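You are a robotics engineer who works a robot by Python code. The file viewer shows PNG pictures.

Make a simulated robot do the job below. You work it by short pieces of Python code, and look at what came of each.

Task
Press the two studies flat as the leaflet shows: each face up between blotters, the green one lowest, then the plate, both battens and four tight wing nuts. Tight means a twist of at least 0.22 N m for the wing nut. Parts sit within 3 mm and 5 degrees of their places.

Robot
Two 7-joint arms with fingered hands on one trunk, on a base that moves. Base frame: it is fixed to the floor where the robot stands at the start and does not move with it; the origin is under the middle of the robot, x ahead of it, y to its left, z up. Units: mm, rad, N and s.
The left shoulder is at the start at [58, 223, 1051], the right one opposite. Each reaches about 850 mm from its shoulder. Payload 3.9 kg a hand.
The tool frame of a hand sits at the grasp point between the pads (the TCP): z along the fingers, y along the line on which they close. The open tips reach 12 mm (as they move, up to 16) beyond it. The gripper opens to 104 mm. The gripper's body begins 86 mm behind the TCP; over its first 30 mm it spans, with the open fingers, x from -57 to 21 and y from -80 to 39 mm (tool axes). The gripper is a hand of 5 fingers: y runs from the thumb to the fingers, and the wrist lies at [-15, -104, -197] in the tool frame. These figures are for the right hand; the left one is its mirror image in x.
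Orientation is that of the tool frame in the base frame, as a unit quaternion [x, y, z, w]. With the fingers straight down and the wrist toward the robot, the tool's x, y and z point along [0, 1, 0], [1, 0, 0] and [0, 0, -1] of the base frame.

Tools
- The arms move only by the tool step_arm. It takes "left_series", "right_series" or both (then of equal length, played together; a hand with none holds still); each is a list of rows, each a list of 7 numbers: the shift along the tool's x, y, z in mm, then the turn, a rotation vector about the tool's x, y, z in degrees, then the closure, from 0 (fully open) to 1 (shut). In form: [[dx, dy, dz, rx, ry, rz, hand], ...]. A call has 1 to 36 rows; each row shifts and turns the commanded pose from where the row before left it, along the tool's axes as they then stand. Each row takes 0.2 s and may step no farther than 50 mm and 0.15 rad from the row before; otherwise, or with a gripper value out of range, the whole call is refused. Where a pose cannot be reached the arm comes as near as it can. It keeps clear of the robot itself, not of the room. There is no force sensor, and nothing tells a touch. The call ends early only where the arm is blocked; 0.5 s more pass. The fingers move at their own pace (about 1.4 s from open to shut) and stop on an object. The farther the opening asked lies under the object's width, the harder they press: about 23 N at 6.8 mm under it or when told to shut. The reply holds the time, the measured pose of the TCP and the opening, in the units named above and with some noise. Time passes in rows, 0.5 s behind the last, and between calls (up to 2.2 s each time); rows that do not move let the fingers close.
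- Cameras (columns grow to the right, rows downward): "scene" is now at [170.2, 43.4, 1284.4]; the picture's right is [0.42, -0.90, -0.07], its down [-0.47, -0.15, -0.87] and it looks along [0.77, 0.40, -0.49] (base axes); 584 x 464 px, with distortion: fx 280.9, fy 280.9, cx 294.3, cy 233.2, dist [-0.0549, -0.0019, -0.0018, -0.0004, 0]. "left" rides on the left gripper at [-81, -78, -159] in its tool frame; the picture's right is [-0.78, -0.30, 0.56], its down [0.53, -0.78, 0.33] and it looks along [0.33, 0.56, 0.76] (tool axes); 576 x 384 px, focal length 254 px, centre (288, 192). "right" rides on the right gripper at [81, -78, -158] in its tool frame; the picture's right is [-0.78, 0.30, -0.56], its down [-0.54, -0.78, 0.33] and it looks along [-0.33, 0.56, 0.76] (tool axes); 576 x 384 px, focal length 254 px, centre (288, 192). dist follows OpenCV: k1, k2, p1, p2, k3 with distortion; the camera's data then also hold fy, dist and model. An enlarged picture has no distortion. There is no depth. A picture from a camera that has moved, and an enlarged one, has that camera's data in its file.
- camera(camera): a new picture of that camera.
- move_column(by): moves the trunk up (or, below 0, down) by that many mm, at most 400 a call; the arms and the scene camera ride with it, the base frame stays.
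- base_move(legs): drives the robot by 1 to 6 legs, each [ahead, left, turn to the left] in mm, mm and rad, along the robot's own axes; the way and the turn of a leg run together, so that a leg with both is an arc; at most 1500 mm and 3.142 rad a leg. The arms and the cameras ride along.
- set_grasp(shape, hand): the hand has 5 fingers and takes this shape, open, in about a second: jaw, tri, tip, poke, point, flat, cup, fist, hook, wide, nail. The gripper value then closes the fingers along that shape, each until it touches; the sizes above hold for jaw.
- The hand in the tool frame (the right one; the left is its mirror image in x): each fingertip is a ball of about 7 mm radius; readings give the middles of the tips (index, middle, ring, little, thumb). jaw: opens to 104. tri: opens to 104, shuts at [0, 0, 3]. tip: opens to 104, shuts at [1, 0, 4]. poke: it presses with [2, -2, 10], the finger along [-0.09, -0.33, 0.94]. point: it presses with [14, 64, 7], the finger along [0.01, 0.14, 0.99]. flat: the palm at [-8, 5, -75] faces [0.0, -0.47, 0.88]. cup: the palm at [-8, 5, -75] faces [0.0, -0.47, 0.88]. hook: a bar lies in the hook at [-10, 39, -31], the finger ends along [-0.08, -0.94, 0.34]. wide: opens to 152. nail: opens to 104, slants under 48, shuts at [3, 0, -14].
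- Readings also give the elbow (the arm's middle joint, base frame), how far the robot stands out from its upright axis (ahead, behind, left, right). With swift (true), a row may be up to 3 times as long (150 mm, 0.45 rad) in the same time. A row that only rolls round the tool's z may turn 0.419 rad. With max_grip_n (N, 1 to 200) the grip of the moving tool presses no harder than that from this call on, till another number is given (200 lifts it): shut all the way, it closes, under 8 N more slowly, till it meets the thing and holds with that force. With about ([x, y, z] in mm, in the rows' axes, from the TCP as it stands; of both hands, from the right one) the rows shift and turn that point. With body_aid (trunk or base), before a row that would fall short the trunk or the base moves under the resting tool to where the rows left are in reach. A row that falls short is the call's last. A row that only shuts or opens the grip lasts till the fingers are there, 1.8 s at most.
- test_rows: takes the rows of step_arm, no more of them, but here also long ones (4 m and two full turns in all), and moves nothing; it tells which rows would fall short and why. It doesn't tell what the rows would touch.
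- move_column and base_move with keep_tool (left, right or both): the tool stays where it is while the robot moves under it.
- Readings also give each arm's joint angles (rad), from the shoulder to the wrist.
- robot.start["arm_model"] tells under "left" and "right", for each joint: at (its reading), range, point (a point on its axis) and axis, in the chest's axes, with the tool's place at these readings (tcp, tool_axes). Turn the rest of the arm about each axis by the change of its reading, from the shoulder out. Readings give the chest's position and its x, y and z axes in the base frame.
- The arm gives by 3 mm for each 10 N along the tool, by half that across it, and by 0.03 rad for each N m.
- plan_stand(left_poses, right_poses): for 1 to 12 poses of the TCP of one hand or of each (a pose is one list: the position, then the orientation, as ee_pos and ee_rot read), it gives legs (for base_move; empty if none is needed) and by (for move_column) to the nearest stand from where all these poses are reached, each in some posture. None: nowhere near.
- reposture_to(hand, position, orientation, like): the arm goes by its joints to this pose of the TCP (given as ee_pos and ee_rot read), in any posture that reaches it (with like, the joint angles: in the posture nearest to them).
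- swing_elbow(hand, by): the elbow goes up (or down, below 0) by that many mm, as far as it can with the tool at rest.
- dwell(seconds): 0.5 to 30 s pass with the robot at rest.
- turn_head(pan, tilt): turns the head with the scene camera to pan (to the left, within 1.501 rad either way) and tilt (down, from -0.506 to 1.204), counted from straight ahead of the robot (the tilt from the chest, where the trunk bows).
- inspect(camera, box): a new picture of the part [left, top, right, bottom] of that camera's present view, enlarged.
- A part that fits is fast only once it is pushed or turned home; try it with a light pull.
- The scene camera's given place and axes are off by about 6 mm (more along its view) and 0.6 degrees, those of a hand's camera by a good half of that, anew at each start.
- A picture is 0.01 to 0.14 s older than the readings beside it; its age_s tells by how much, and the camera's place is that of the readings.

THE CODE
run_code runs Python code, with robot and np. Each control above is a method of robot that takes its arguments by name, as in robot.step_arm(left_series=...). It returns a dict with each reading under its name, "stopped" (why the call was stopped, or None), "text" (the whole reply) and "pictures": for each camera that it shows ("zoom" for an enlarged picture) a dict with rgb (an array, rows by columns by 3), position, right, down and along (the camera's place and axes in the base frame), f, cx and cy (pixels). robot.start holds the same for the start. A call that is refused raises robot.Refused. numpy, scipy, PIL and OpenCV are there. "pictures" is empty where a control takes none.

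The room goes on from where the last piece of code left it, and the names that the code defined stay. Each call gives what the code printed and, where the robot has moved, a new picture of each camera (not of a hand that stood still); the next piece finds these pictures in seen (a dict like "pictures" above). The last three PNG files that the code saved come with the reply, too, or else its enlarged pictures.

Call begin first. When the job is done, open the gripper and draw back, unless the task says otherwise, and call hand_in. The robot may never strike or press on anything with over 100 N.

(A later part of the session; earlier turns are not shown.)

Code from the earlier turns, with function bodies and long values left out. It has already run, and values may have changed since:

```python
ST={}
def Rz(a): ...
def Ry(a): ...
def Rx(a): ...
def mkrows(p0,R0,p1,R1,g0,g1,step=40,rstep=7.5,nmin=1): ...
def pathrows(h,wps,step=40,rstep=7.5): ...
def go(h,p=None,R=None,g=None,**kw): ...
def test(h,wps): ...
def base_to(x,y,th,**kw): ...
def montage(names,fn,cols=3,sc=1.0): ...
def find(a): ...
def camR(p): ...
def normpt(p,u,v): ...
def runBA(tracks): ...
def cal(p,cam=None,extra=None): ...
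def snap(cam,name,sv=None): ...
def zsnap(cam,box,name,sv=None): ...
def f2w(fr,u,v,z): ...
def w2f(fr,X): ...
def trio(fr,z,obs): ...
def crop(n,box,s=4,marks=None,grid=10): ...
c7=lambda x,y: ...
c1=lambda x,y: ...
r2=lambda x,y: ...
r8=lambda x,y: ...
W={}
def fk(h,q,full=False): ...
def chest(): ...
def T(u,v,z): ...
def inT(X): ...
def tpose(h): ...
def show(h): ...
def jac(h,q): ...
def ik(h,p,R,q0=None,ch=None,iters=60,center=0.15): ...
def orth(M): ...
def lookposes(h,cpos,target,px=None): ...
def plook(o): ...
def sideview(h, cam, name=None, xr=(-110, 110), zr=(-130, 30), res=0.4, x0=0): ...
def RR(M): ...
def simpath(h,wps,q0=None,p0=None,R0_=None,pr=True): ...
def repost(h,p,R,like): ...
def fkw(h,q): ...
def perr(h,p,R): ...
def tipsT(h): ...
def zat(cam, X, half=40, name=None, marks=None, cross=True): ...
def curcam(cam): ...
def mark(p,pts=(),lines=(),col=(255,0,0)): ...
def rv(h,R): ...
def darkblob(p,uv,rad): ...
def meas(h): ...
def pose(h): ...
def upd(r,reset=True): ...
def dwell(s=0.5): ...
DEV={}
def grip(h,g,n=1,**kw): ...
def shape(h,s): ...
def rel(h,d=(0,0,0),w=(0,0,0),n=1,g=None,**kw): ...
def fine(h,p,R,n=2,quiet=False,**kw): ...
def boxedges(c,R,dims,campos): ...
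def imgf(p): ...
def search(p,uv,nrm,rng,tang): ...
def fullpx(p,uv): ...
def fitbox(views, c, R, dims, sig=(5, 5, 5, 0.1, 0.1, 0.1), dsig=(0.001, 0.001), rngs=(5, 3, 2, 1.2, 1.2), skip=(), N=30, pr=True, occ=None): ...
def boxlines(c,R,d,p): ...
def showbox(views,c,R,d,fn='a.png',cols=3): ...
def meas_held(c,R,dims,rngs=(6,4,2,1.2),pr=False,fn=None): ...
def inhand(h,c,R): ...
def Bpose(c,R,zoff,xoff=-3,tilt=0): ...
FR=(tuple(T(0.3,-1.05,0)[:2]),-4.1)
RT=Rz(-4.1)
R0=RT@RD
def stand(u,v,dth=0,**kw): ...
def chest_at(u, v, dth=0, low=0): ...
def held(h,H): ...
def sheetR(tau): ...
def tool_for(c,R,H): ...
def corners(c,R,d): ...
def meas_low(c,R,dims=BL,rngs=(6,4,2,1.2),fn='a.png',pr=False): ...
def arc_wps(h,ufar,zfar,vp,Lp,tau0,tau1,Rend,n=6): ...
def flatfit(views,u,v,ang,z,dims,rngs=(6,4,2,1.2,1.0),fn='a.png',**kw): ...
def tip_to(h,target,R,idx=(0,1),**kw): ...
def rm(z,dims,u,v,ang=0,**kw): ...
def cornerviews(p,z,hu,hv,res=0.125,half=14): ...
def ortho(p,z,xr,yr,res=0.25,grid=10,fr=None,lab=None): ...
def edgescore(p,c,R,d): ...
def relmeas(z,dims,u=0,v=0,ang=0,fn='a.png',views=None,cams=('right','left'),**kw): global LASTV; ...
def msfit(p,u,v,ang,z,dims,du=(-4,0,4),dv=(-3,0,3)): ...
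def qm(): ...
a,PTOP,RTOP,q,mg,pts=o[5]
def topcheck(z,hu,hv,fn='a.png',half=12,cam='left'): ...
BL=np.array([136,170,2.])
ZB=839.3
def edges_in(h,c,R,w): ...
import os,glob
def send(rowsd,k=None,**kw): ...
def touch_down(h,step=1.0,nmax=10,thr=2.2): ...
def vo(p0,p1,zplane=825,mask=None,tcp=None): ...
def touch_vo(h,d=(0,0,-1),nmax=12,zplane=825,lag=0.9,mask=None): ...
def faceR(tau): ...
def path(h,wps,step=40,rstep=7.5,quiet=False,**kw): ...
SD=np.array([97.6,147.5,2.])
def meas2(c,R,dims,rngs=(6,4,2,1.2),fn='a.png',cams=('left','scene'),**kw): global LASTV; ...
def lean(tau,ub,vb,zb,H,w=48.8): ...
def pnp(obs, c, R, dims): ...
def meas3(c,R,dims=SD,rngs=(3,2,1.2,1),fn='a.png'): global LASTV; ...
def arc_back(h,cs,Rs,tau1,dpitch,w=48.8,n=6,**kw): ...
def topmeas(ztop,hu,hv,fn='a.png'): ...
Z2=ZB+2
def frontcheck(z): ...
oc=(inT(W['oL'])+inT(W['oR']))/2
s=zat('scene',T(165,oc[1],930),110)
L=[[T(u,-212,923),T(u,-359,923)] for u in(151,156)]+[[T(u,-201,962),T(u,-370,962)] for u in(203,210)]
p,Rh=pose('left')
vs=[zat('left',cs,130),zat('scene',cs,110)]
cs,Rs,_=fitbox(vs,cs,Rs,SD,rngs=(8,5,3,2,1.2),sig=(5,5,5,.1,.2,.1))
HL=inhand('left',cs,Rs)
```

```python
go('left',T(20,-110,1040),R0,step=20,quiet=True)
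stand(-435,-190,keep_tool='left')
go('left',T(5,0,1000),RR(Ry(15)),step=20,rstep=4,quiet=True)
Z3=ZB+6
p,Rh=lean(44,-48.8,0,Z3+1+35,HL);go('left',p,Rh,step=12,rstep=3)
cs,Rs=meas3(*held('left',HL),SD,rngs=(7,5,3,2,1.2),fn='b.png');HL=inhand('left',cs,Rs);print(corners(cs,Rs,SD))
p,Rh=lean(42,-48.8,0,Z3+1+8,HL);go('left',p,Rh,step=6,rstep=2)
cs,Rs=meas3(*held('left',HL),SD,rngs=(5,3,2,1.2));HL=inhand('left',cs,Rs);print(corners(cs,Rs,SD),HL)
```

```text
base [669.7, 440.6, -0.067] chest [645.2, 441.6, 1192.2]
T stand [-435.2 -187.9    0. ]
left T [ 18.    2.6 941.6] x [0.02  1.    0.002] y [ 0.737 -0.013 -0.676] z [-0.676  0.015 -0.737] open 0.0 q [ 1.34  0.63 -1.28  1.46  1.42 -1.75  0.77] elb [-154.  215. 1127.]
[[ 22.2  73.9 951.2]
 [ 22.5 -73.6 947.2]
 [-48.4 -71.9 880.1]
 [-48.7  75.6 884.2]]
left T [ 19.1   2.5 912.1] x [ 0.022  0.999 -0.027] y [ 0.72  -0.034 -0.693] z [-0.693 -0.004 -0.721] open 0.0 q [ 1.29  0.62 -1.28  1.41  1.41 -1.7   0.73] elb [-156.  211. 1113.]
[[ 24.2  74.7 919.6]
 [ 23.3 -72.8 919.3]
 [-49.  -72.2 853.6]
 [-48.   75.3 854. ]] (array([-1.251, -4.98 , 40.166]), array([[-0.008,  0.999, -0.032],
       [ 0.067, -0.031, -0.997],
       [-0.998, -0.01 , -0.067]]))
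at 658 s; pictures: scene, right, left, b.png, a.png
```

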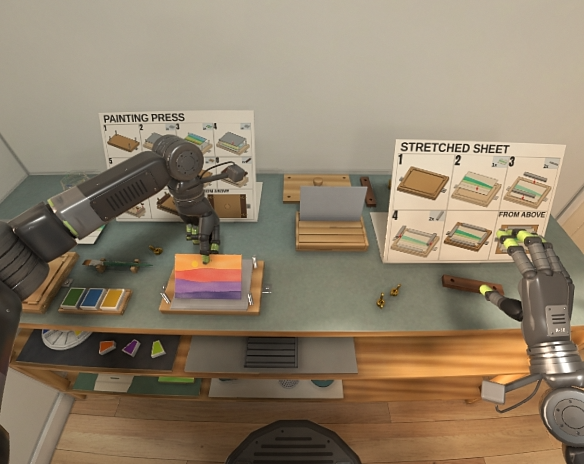

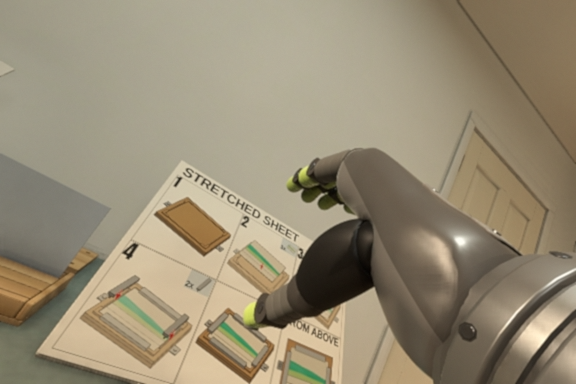

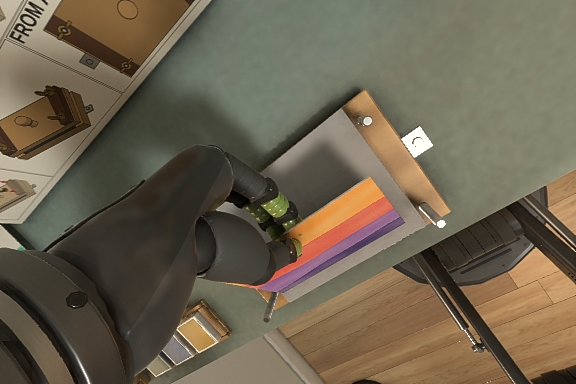

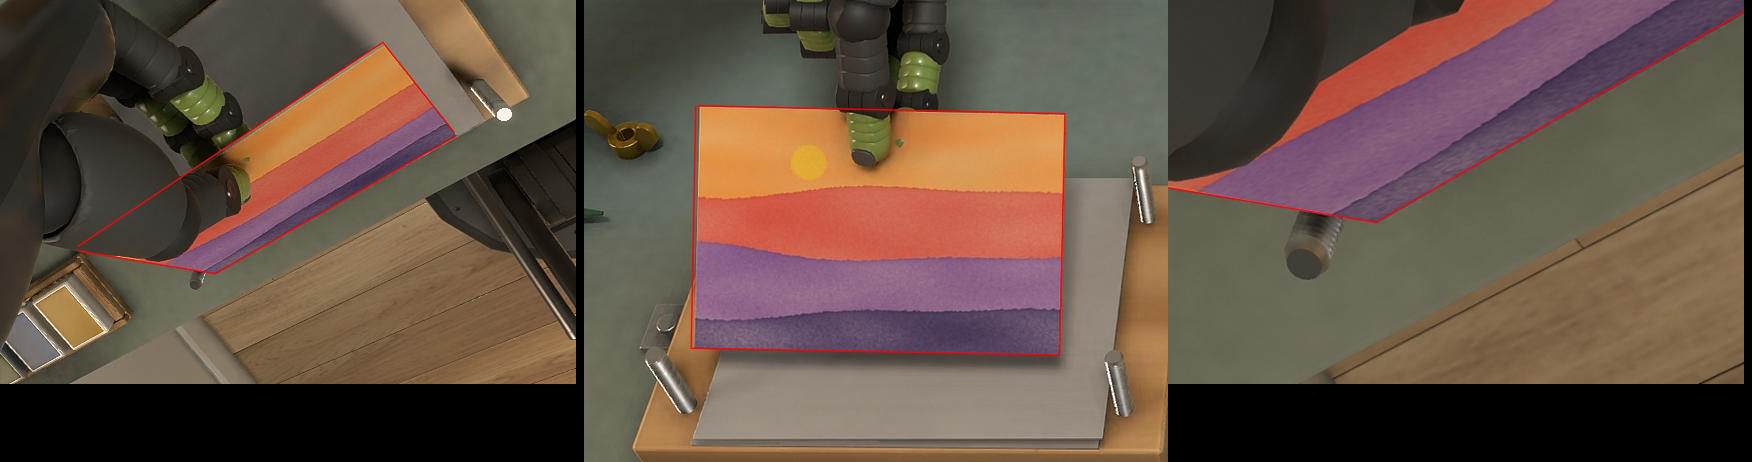

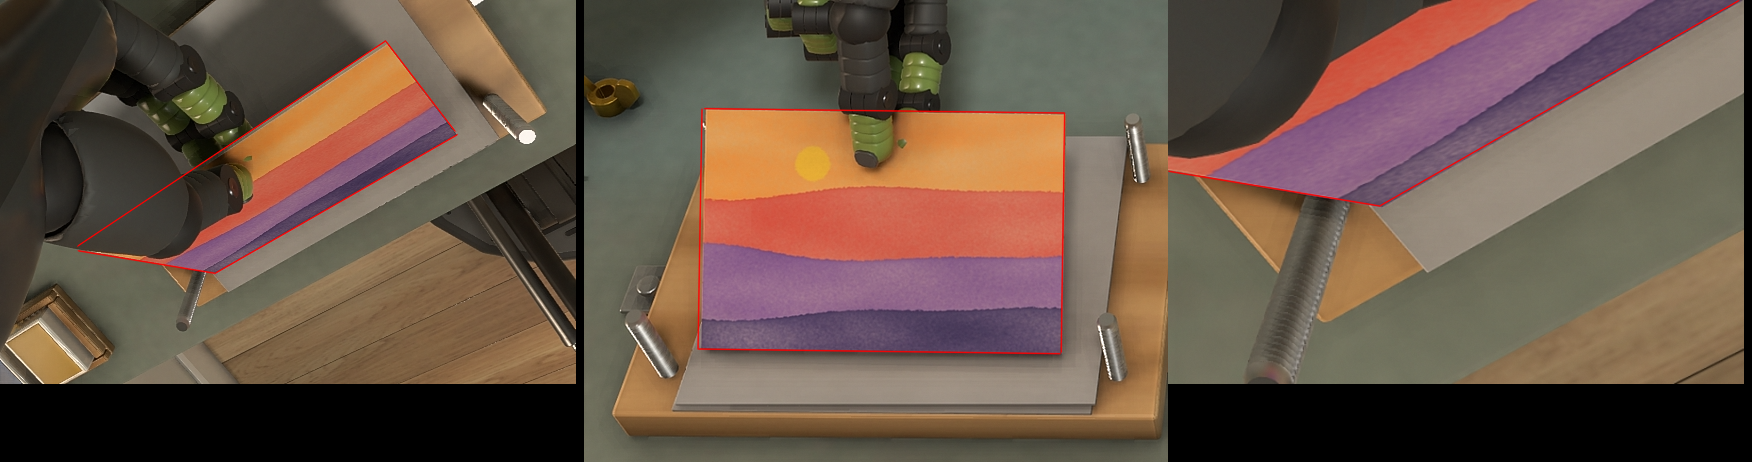

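```python
rel('left',(0,-1.3,0),k=0);rel('left',(0,0,-8),n=3,k=0)
cs=cs+RT@np.array([0,-1.3,-8])
cs,Rs=arc_back('left',cs,Rs,20,7,max_grip_n=5);print(tipsT('left'))
def frontcheck2(z,fn='b.png'):
    ims=[]
    for v in(85,-85):
        p=zat('scene',T(-58,v,z),36);ims.append(ortho(p,z,(-76,-40),(v-24,v+24),0.08,2,FR))
    montage(ims,fn,cols=2);print('cam',inT(p['position']).round())
frontcheck2(Z3)
```

```text
left T [ 35.6   1.2 874.9] x [ 0.018  0.999 -0.029] y [ 0.631 -0.034 -0.775] z [-0.776 -0.004 -0.631] open 0.0 q [ 1.26  0.49 -1.31  1.12  1.42 -1.71  0.58] elb [-140.  173. 1101.]
[[ 36.8  -7.7 867.4]
 [ 35.4   8.9 868.7]
 [ 83.7  27.2 917.7]
 [ 87.3  39.2 922.9]
 [ 30.3   2.7 878.4]]
cam [-356. -188. 1397.]
at 663 s; pictures: scene, left, b.png
```

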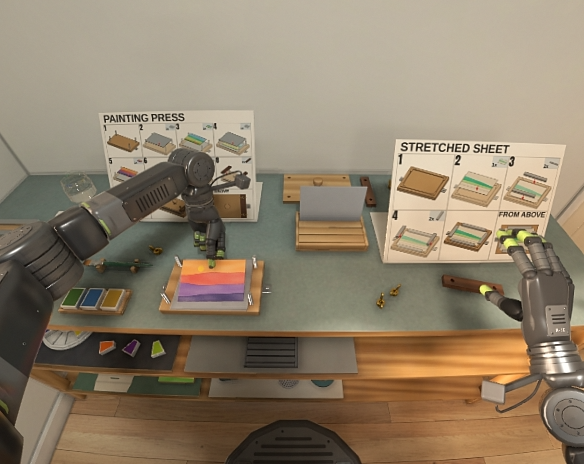

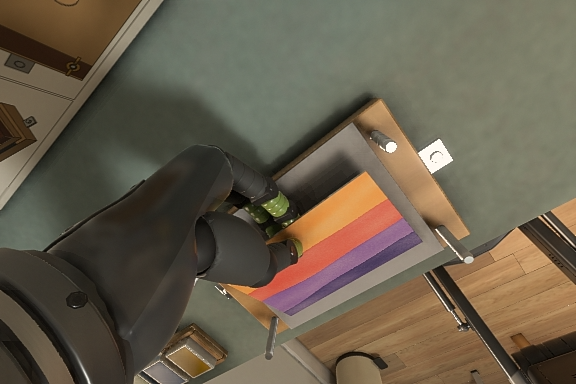

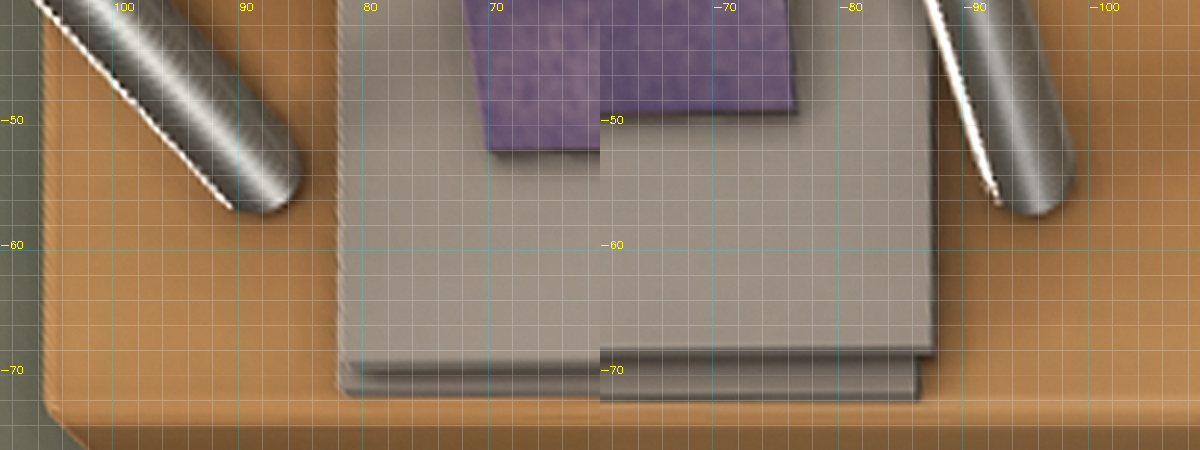

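```python
grip('left',0.935,max_grip_n=200);dwell(0.6);print(ST['left_opening'],tipsT('left'))
rel('left',(42,0,3),n=1,k=0);dwell(0.5)
rel('left',(-20,0,70),n=3)
go('left',T(0,40,980),RR(Ry(20)),step=25,rstep=6,quiet=True)
go('left',PTOP+RT@np.array([0,10,10]),RTOP,quiet=True);dwell(.5)
topmeas(ZB+7,48.8,73.7)
```

```text
6.2 [[ 38.7  -8.7 865.4]
 [ 38.5   9.3 864.7]
 [ 77.7  26.8 916.8]
 [ 83.7  38.7 920.9]
 [ 26.2   1.3 881.8]]
cam [  -3.    4. 1130.]
at 672 s; pictures: scene, left, a.png
```

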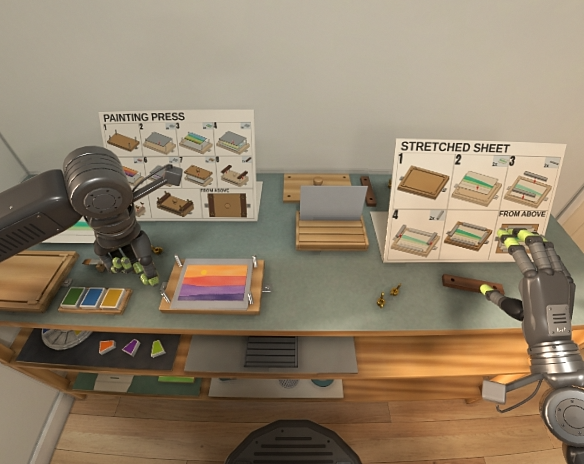

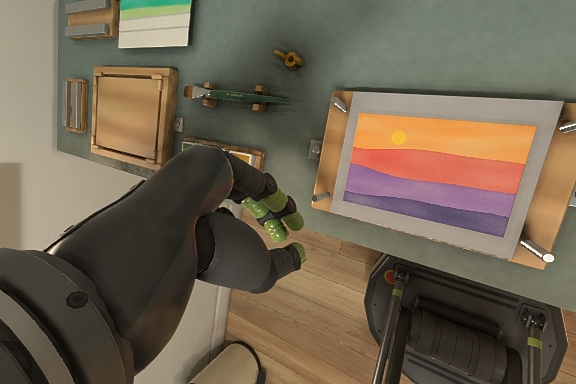

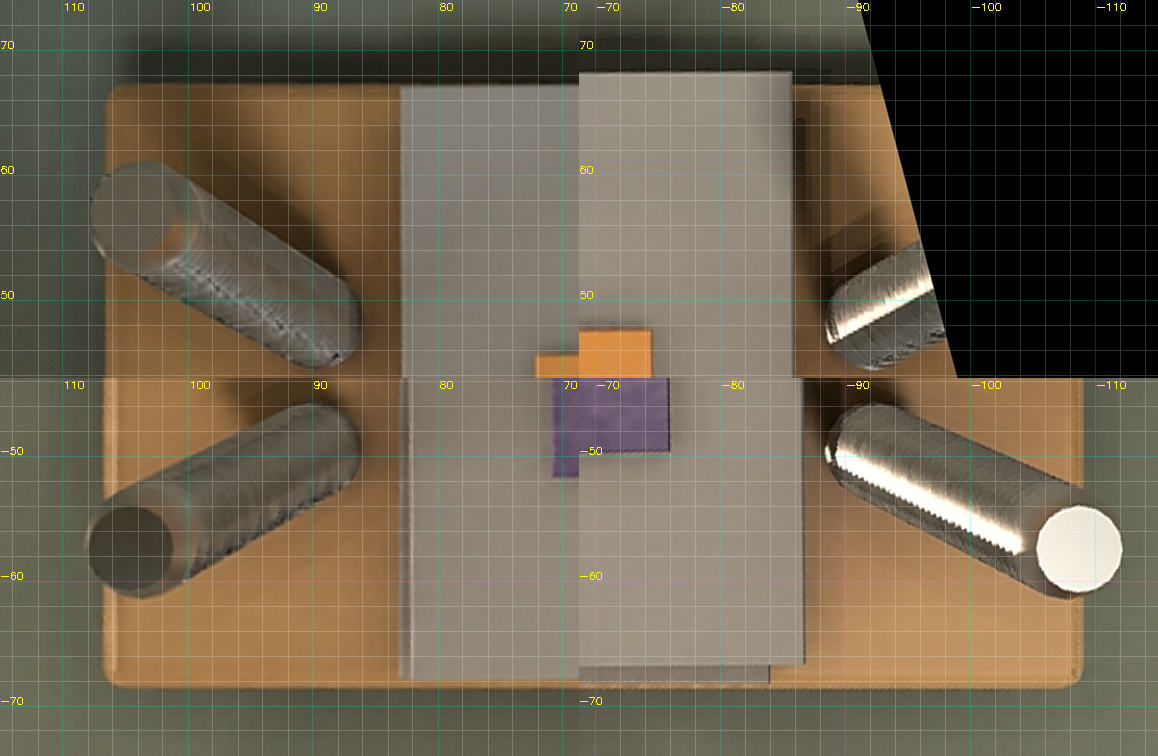

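```python
go('left',T(-20,0,1080),R0,quiet=True)
grip('left',0.87)
stand(-432,-330)
path('left',[(T(120,-260,1060),R0),(T(208,-285.3,1020),R0)],step=25,quiet=True)
fine('left',T(208,-285.3,985),R0);dwell(.5);print(tipsT('left'),ST['left_opening'])
p=zat('left',T(208,-300,962),70,'t');s=zat('scene',T(208,-285,940),110)
L=[[T(u,-201,962),T(u,-370,962)] for u in(203,210)]
montage([mark(q,lines=L) for q in(p,s)],'a.png',cols=2)
```

```text
base [657.6, 302.0, -0.071] chest [638.3, 298.6, 1192.1]
T stand [-437.4 -327.     0. ]
left T [ 207.7 -284.5  984.7] x [ 0.     1.    -0.001] y [ 1.    -0.     0.002] z [ 0.002 -0.001 -1.   ] open 13.1 q [ 1.44  0.25 -1.33  1.2   0.84 -1.3   0.94] elb [-100.  -42. 1144.]
[[ 221.5 -293.5  980.3]
 [ 221.3 -276.7  981.3]
 [ 200.4 -259.8 1039.3]
 [ 200.  -248.1 1047.3]
 [ 193.8 -285.1  981.6]] 13.1
at 683 s; pictures: scene, right, left, a.png
```

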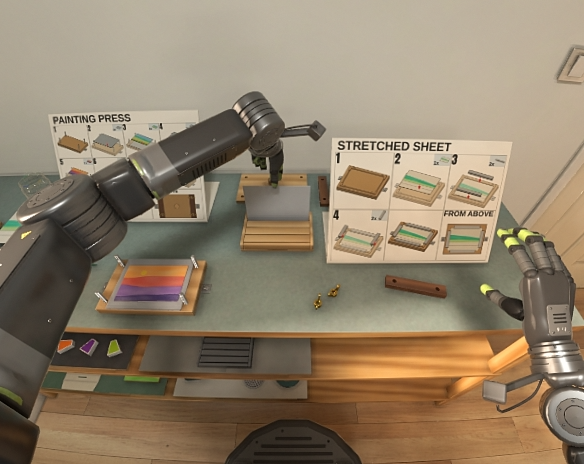

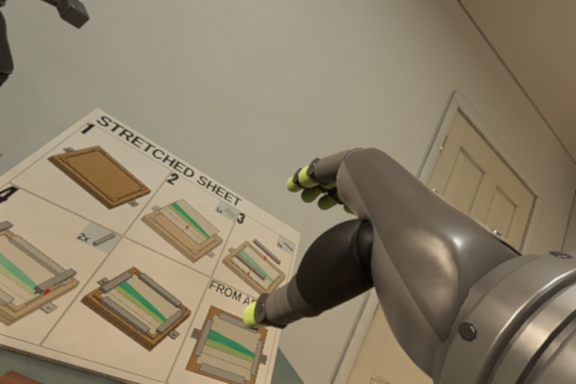

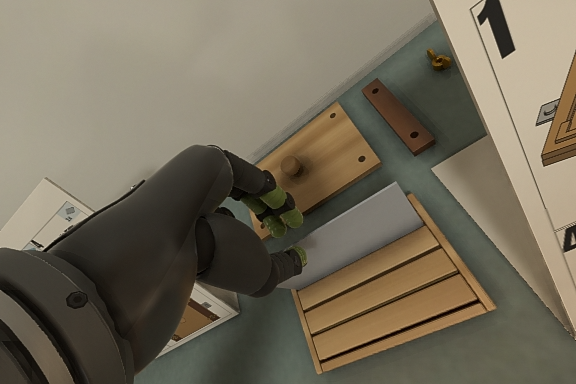

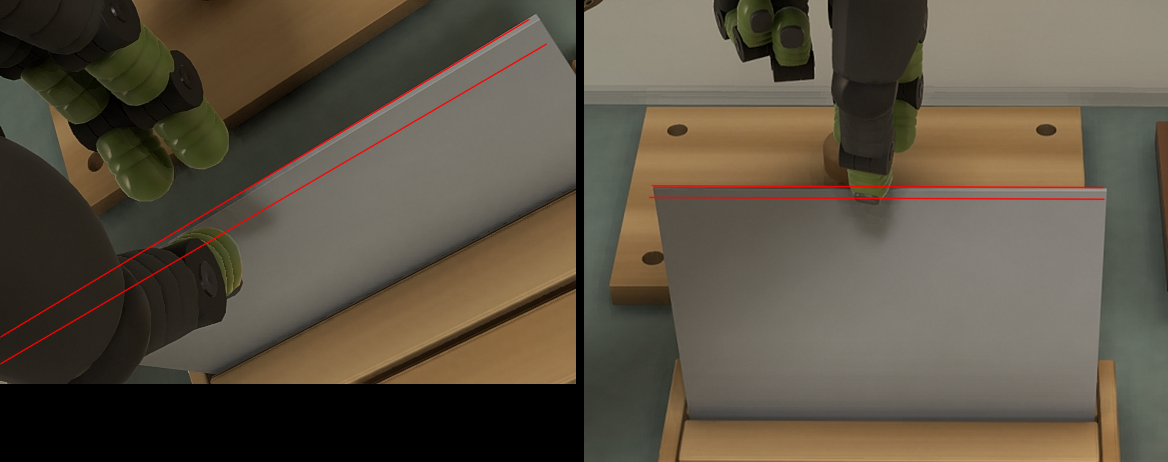

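```python
show('left'); show('right')
p=snap('left','a.png')
p2=snap('scene','b.png')
import inspect as _i
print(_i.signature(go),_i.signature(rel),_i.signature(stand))
```

```text
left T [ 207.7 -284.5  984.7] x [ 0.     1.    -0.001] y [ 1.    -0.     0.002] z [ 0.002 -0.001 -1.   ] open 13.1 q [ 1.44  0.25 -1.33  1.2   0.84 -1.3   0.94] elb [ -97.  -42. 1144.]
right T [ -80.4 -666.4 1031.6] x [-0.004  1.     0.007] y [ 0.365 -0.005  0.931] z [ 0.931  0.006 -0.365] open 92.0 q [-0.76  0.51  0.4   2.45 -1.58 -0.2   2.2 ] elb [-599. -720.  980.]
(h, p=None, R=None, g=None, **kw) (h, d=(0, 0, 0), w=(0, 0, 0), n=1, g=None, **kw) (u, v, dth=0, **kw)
at 683 s; pictures: none, as the robot has not moved
```

View a.png

```text
The path a.png is not an absolute path, it should start with `/`. Maybe you meant /a.png?
```

View /workdir/runs/start0/a.png

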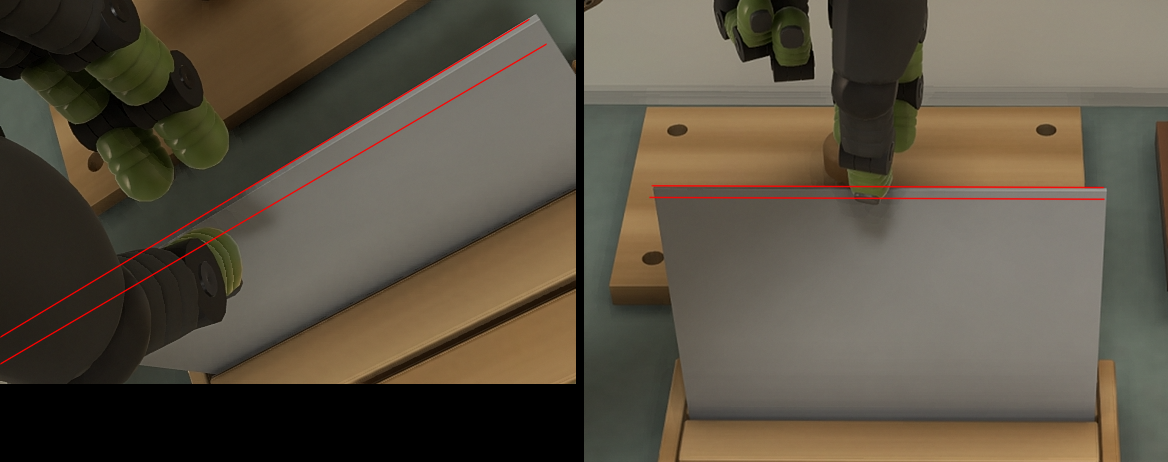

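```python
import inspect as _i
p=snap('left','l0');q=zat('left',T(209,-285,962),70,'l1');s=zat('scene',T(209,-285,962),130,'s1')
top=[T(209,-285-85,962),T(209,-285+85,962)]
montage([p['rgb'],mark(q,lines=[top]),mark(s,lines=[top]),snap('scene','s0')['rgb']],'a.png',cols=2)
```

```text
at 683 s; pictures: a.png
```

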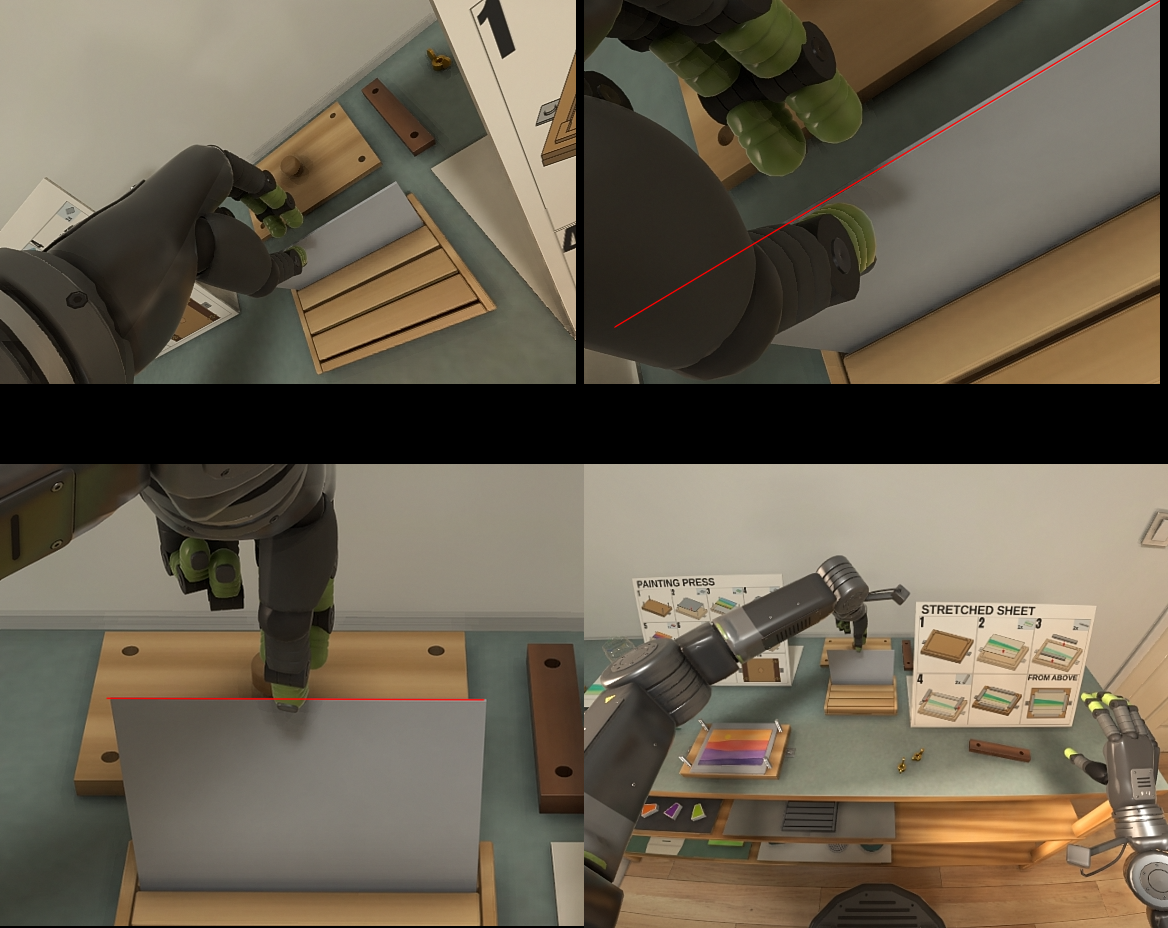

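```python
go('left',T(208.5,-285.3,968),R0,step=6);print(DEV['left'])
go('left',T(208.5,-285.3,954),R0,step=4);print(DEV['left'])
q=zat('left',T(209,-285,962),70,'l1');s=zat('scene',T(209,-285,962),130,'s1')
montage([mark(q,lines=[top]),mark(s,lines=[top])],'a.png',cols=2)
```

```text
left T [ 208.7 -285.7  967.5] x [ 0.  1. -0.] y [ 1.    -0.     0.001] z [ 0.001 -0.    -1.   ] open 13.1 q [ 1.42  0.24 -1.34  1.18  0.82 -1.27  0.95] elb [ -97.  -43. 1136.]
(array([ 0.507, -1.321, -1.8  ]), array([-1.262, -4.291, -0.597]))
left T [ 208.5 -285.4  954. ] x [ 0.  1. -0.] y [ 1.    -0.     0.001] z [ 0.001 -0.    -1.   ] open 13.1 q [ 1.4   0.24 -1.34  1.17  0.8  -1.26  0.96] elb [-101.  -51. 1129.]
(array([ 0.144, -0.444,  0.1  ]), array([-1.262, -4.291, -0.597]))
at 685 s; pictures: scene, left, a.png
```

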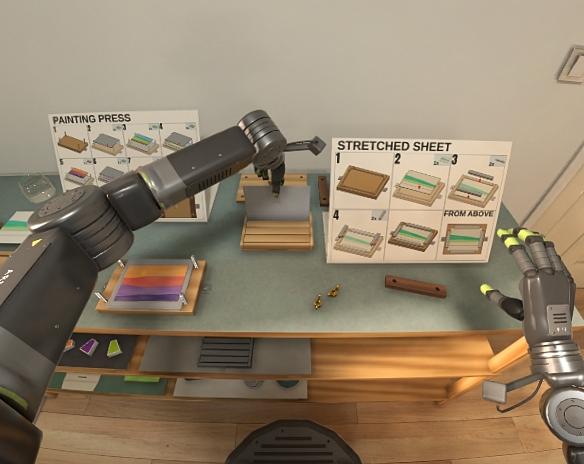

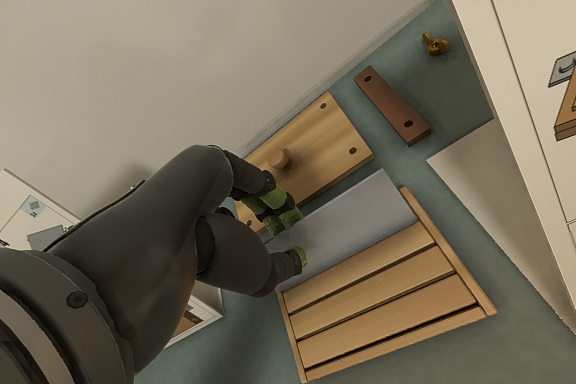

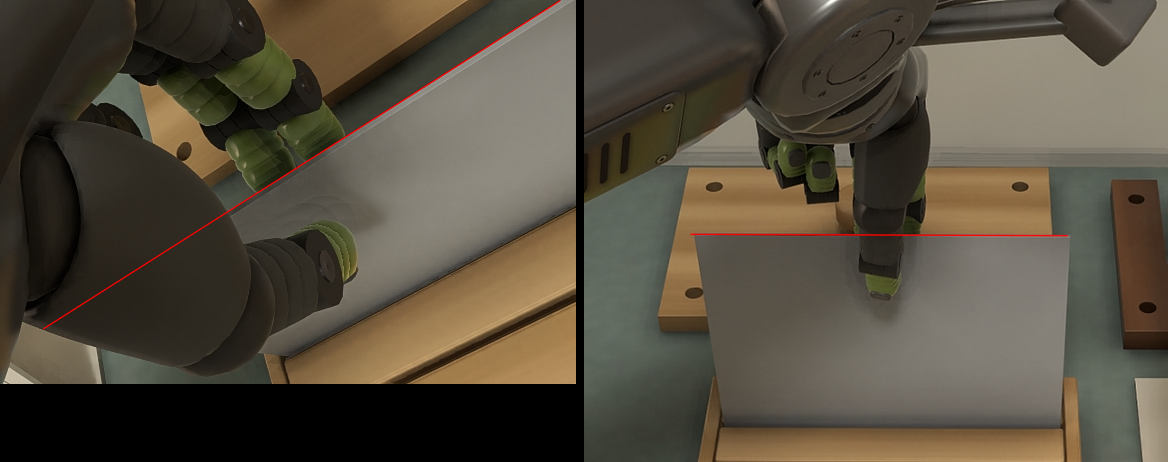

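```python
grip('left',1.0,max_grip_n=10);show('left')
go('left',T(208.5,-285.3,975),R0,step=4)
q=zat('left',T(209,-285,962),100,'l1');s=zat('scene',T(209,-285,930),150,'s1')
montage([q['rgb'],s['rgb']],'a.png',cols=2)
```

```text
left T [ 208.5 -285.4  954. ] x [ 0.  1. -0.] y [ 1.    -0.     0.001] z [ 0.001 -0.    -1.   ] open 0.0 q [ 1.4   0.24 -1.34  1.17  0.8  -1.26  0.96] elb [-101.  -51. 1129.]
left T [ 207.9 -286.   975.1] x [ 0.  1. -0.] y [ 1.    -0.     0.001] z [ 0.001 -0.    -1.   ] open 0.0 q [ 1.42  0.24 -1.32  1.19  0.82 -1.3   0.95] elb [ -99.  -44. 1137.]
at 688 s; pictures: scene, left, a.png
```

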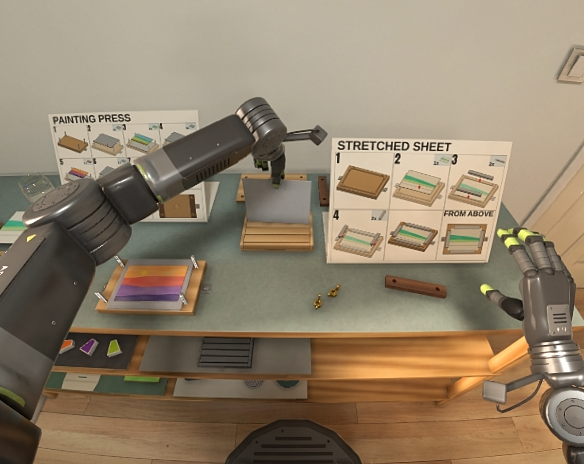

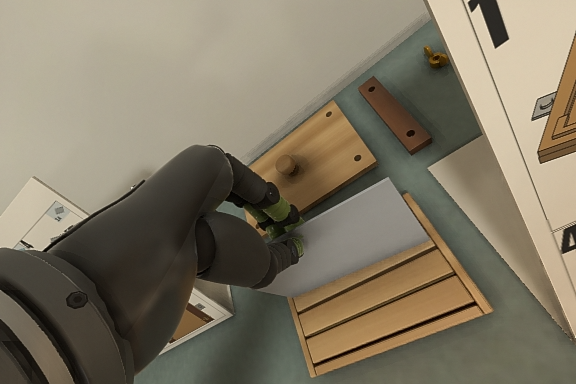

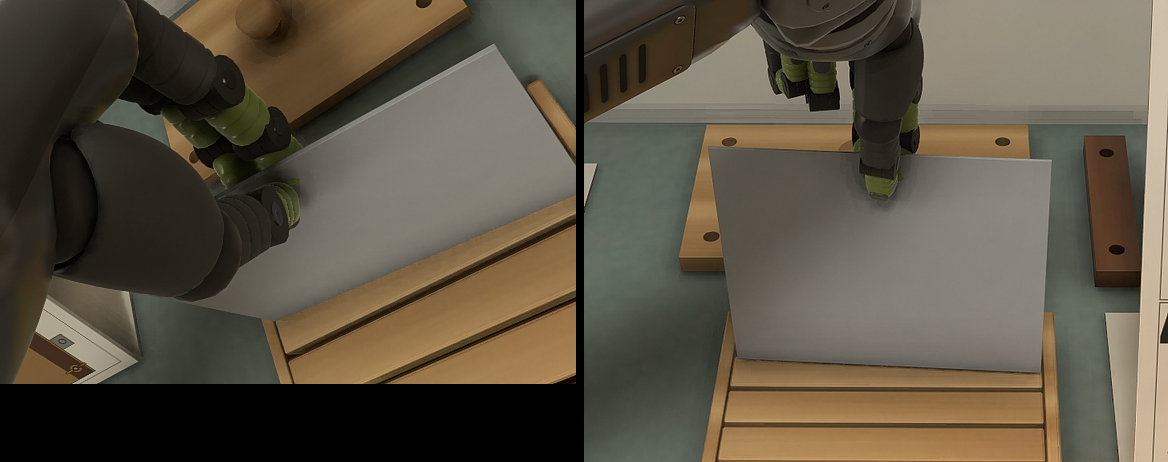

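```python
go('left',T(205,-285.3,1040),R0,step=10)
snap('left','far1')
go('left',T(170,-270,1125),R0,step=15)
snap('left','far2')
go('left',T(60,-200,1125),R0,step=20)
cs=T(58,-200,1125+8-68)
vs=[zat('left',cs,150),zat('scene',cs,125)]
cs,Rs,_=fitbox(vs,cs,faceR(88),BL,rngs=(12,8,5,3,2,1.2),sig=(8,8,8,.2,.3,.2))
showbox(vs,cs,Rs,BL,'a.png')
```

```text
left T [ 206.7 -286.  1040.2] x [0.002 1.    0.001] y [ 1.    -0.002  0.001] z [ 0.001  0.001 -1.   ] open 0.0 q [ 1.52  0.24 -1.28  1.19  0.89 -1.39  0.91] elb [ -93.  -46. 1176.]
left T [ 169.2 -269.9 1125.3] x [ 0.  1. -0.] y [ 1.    -0.    -0.004] z [-0.004 -0.    -1.   ] open 0.0 q [ 1.66  0.31 -1.22  1.32  1.   -1.57  0.91] elb [-100.  -25. 1213.]
left T [  59.6 -200.1 1125.6] x [-0.001  1.    -0.001] y [1.    0.001 0.001] z [ 0.001 -0.001 -1.   ] open 0.0 q [ 1.58  0.64 -1.13  1.89  1.08 -1.73  1.1 ] elb [-145.   75. 1200.]
c [  51.49 -200.17 1065.81] dims [136. 170.   2.] axes(T)
 [[0.09, 0.009, 0.996], [0.051, 0.999, -0.014], [-0.995, 0.052, 0.09]]
 resid [(0, 0, 17, 0.12), (0, 1, 24, 0.03), (0, 2, 20, -0.01), (0, 3, 7, 0.8), (1, 0, 24, -0.04), (1, 1, 24, 0.02), (1, 2, 12, -0.37), (1, 3, 28, -0.04)]
at 693 s; pictures: scene, left, a.png
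```

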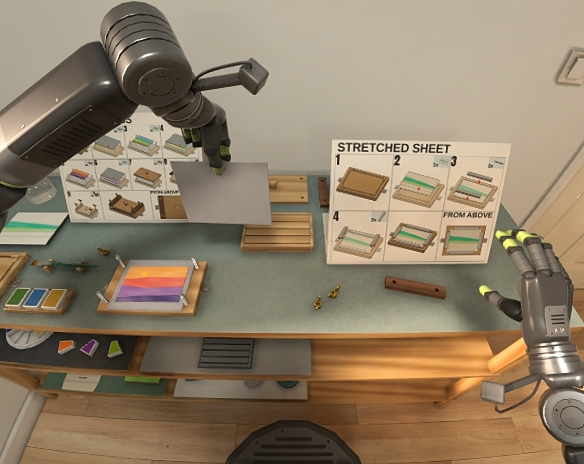

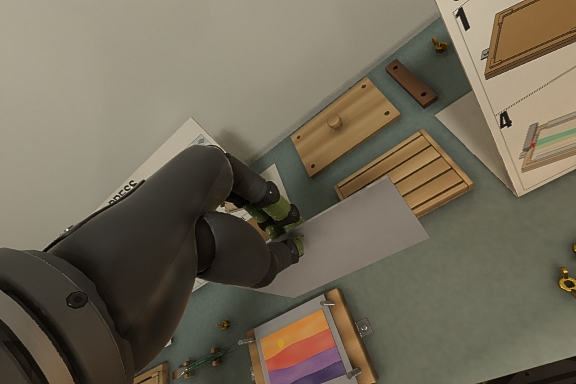

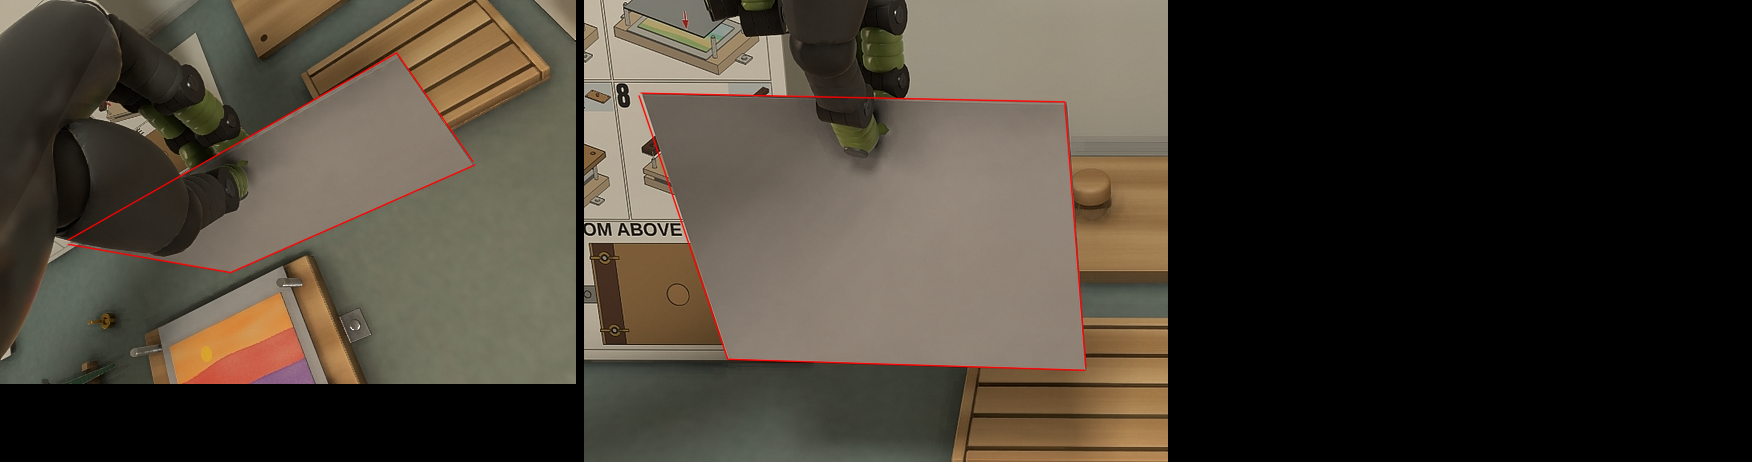

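```python
HL=inhand('left',cs,Rs)
Z=845.3
go('left',T(20,-120,1100),R0,step=20)
stand(-432,-190,keep_tool='left')
go('left',T(10,0,1040),RR(Ry(15)),step=20)
p,Rh=lean(48,-67,0,Z+1+50,HL,w=68)
print(inT(p).round(1)); 
upd(robot.move_column(by=-110,keep_tool='left'));show('left');show('right')
print(test('left',[(p,Rh)]))
```

```text
left T [  20.7 -119.8 1099.7] x [-0.001  1.    -0.001] y [1.    0.001 0.001] z [ 0.001 -0.001 -1.   ] open 0.0 q [ 1.51  0.93 -1.09  2.09  1.15 -1.66  1.04] elb [-209.  146. 1181.]
base [674.8, 436.7, -0.074] chest [653.5, 439.8, 1193.1]
T stand [-429.8 -191.5    0. ]
left T [  10.8    0.3 1041.8] x [ 0.005  1.    -0.001] y [ 0.966 -0.005 -0.258] z [-0.258  0.    -0.966] open 0.0 q [ 1.5   0.86 -1.22  1.98  1.27 -1.66  1.04] elb [-182.  266. 1174.]
[ 20.8  -0.3 989.8]
left T [  10.8    0.2 1043. ] x [ 0.004  1.    -0.   ] y [ 0.965 -0.004 -0.262] z [-0.262  0.001 -0.965] open 0.0 q [ 1.78  0.8  -1.06  1.94  1.48 -1.92  1.06] elb [-141.  255. 1107.]
right T [ -77.3 -527.9  921.3] x [-0.002  1.     0.006] y [ 0.369 -0.005  0.929] z [ 0.929  0.004 -0.369] open 92.0 q [-0.87  0.61  0.42  2.5  -1.75 -0.39  2.4 ] elb [-592. -611.  923.]
every row is in reach
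left fingertips at the last pose, as now bent (base frame): [[1139.0, 587.0, 983.0], [1141.0, 604.0, 984.0], [1175.0, 617.0, 1046.0], [1178.0, 629.0, 1050.0], [1132.0, 596.0, 991.0]]
{'stopped': None, 'text': 'every row is in reach\nleft fingertips at the last pose, as now bent (base frame): [[1139.0, 587.0, 983.0], [1141.0, 604.0, 984.0], [1175.0, 617.0, 1046.0], [1178.0, 629.0, 1050.0], [1132.0, 596.0, 991.0]]', 'every row is in reach': '', 'left fingertips at the last pose, as now bent (base frame)': [[1139.0, 587.0, 983.0], [1141.0, 604.0, 984.0], [1175.0, 617.0, 1046.0], [1178.0, 629.0, 1050.0], [1132.0, 596.0, 991.0]], 'pictures': {}}
at 703 s; pictures: scene, right, left
```

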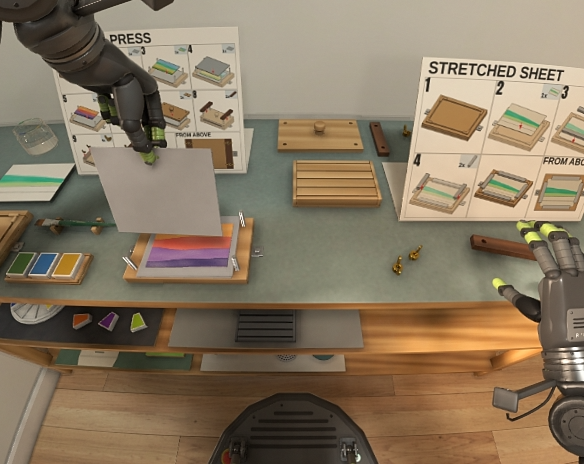

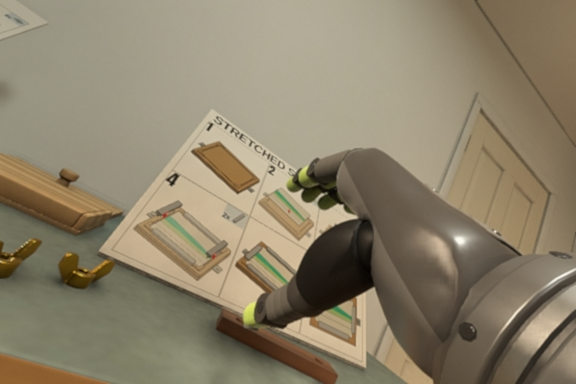

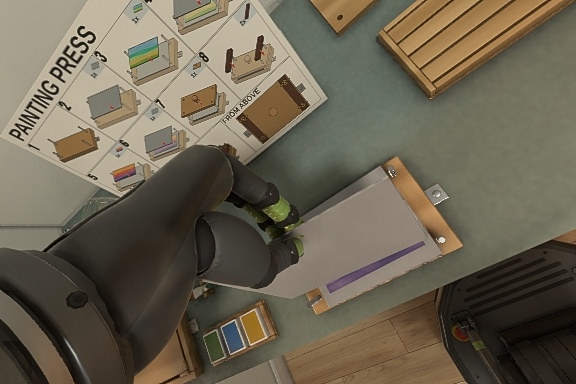

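```python
go('left',p,Rh,step=15,rstep=4)
cs,Rs=meas3(*held('left',HL),BL,rngs=(6,4,2,1.2,1))
HL=inhand('left',cs,Rs)
print('bottom',inT(cs-Rs[:,0]*68).round(1),(RT.T@Rs).T.round(3))
```

```text
left T [ 20.3  -0.9 988.3] x [-0.035  0.999  0.042] y [ 0.802  0.053 -0.595] z [-0.596  0.013 -0.803] open 0.0 q [ 1.85  0.72 -1.36  1.66  1.68 -1.9   1.  ] elb [-127.  232. 1119.]
bottom [-65.9   1.8 892.7] [[ 0.663 -0.02   0.749]
 [ 0.002  1.     0.025]
 [-0.749 -0.014  0.663]]
at 705 s; pictures: scene, left, a.png
```

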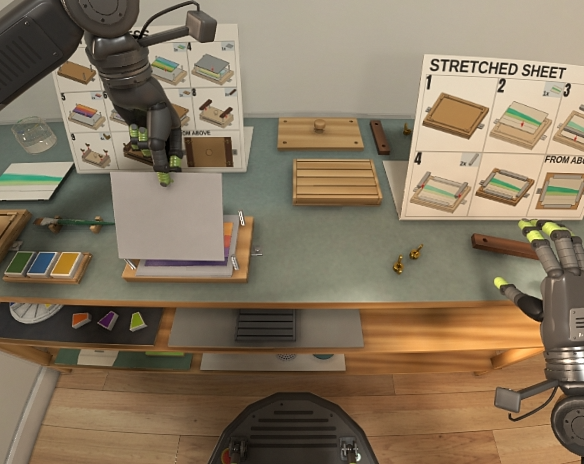

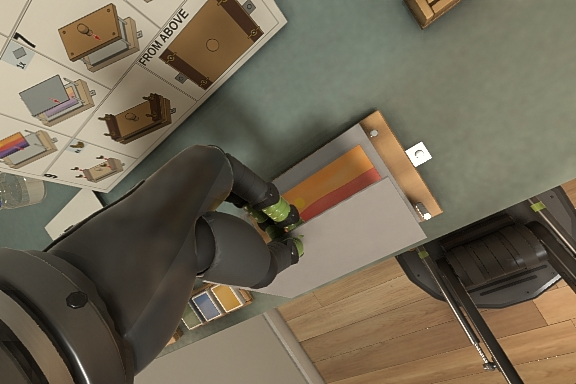

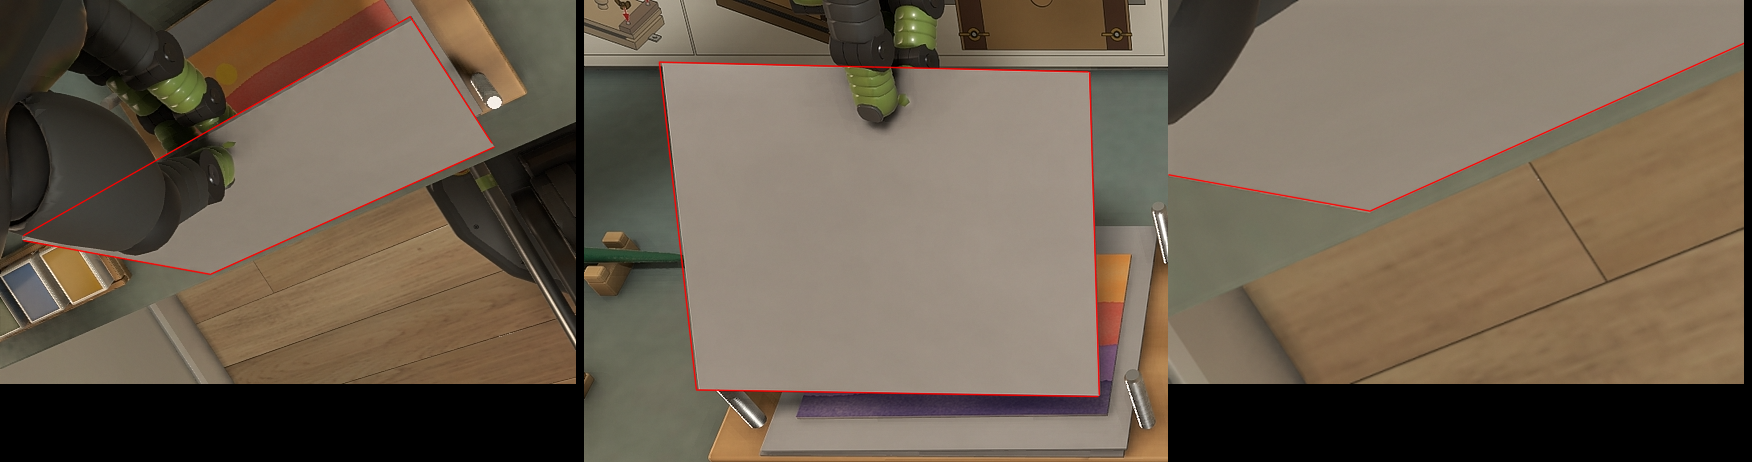

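```python
p,Rh=lean(45,-67,0,Z+1+44,HL,w=68)
go('left',p,Rh,step=5,rstep=2)
cs,Rs=meas3(*held('left',HL),BL,rngs=(3,2,1.2,1))
HL=inhand('left',cs,Rs)
print('bottom',inT(cs-Rs[:,0]*68).round(1),(RT.T@Rs).T.round(3))
```

```text
left T [ 25.2  -0.  980.4] x [-0.036  0.999  0.02 ] y [ 0.764  0.041 -0.644] z [-0.645 -0.008 -0.764] open 0.0 q [ 1.89  0.71 -1.44  1.59  1.75 -1.87  0.95] elb [-123.  231. 1122.]
bottom [-65.7   1.9 890.2] [[ 0.703 -0.004  0.711]
 [ 0.002  1.     0.004]
 [-0.711 -0.002  0.703]]
at 706 s; pictures: scene, left, a.png
```

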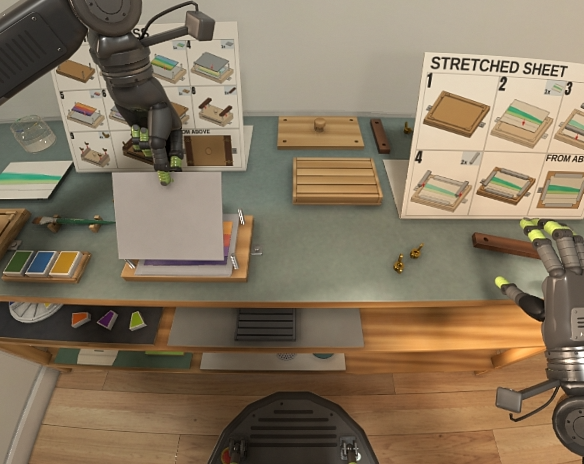

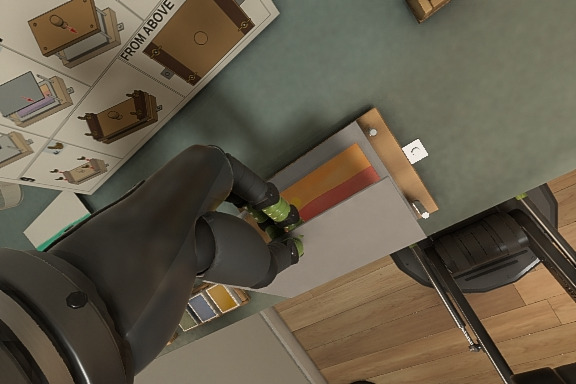

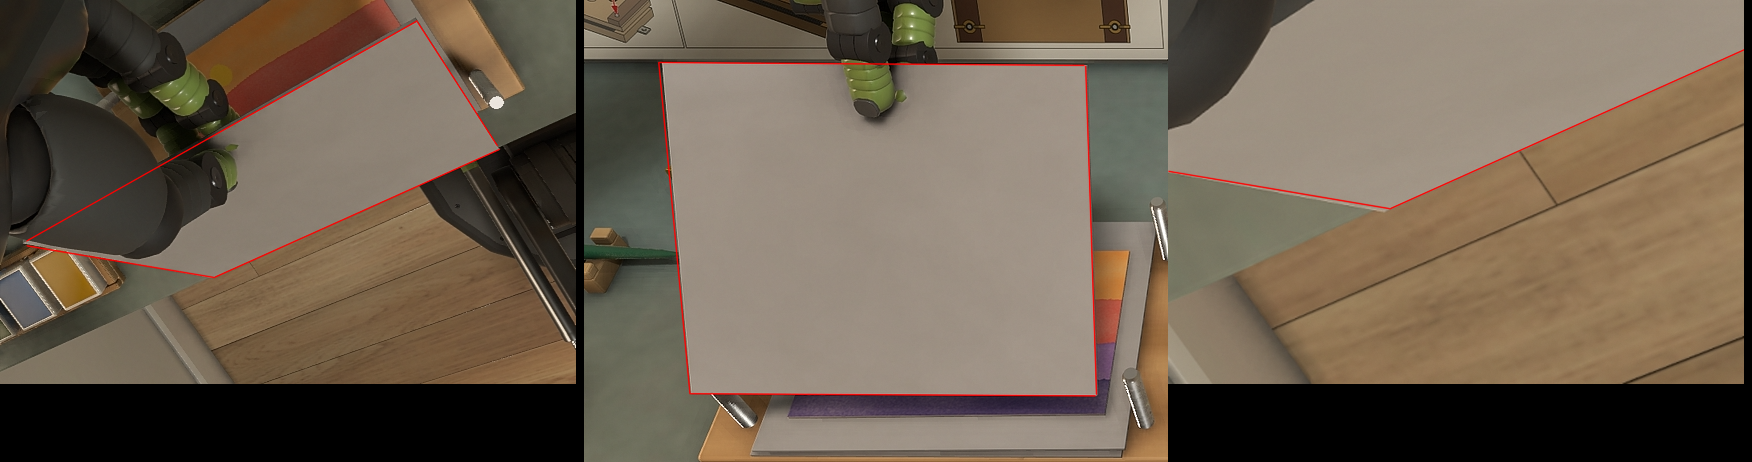

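```python
p,Rh=lean(45,-67,0,Z+1+8,HL,w=68)
go('left',p,Rh,step=5,rstep=2)
cs,Rs=meas3(*held('left',HL),BL,rngs=(3,2,1.2,1))
HL=inhand('left',cs,Rs)
print('bottom',inT(cs-Rs[:,0]*68).round(1),(RT.T@Rs).T.round(3))
frontcheck(Z)
```

```text
left T [ 24.8  -0.8 944.3] x [-0.038  0.999  0.017] y [ 0.76   0.04  -0.649] z [-0.649 -0.012 -0.761] open 0.0 q [ 1.86  0.73 -1.52  1.62  1.73 -1.77  0.95] elb [-125.  233. 1117.]
bottom [-65.9   0.2 855.4] [[ 0.709  0.002  0.705]
 [-0.003  1.    -0.   ]
 [-0.705 -0.002  0.709]]
at 707 s; pictures: scene, left, a.png, b.png
```

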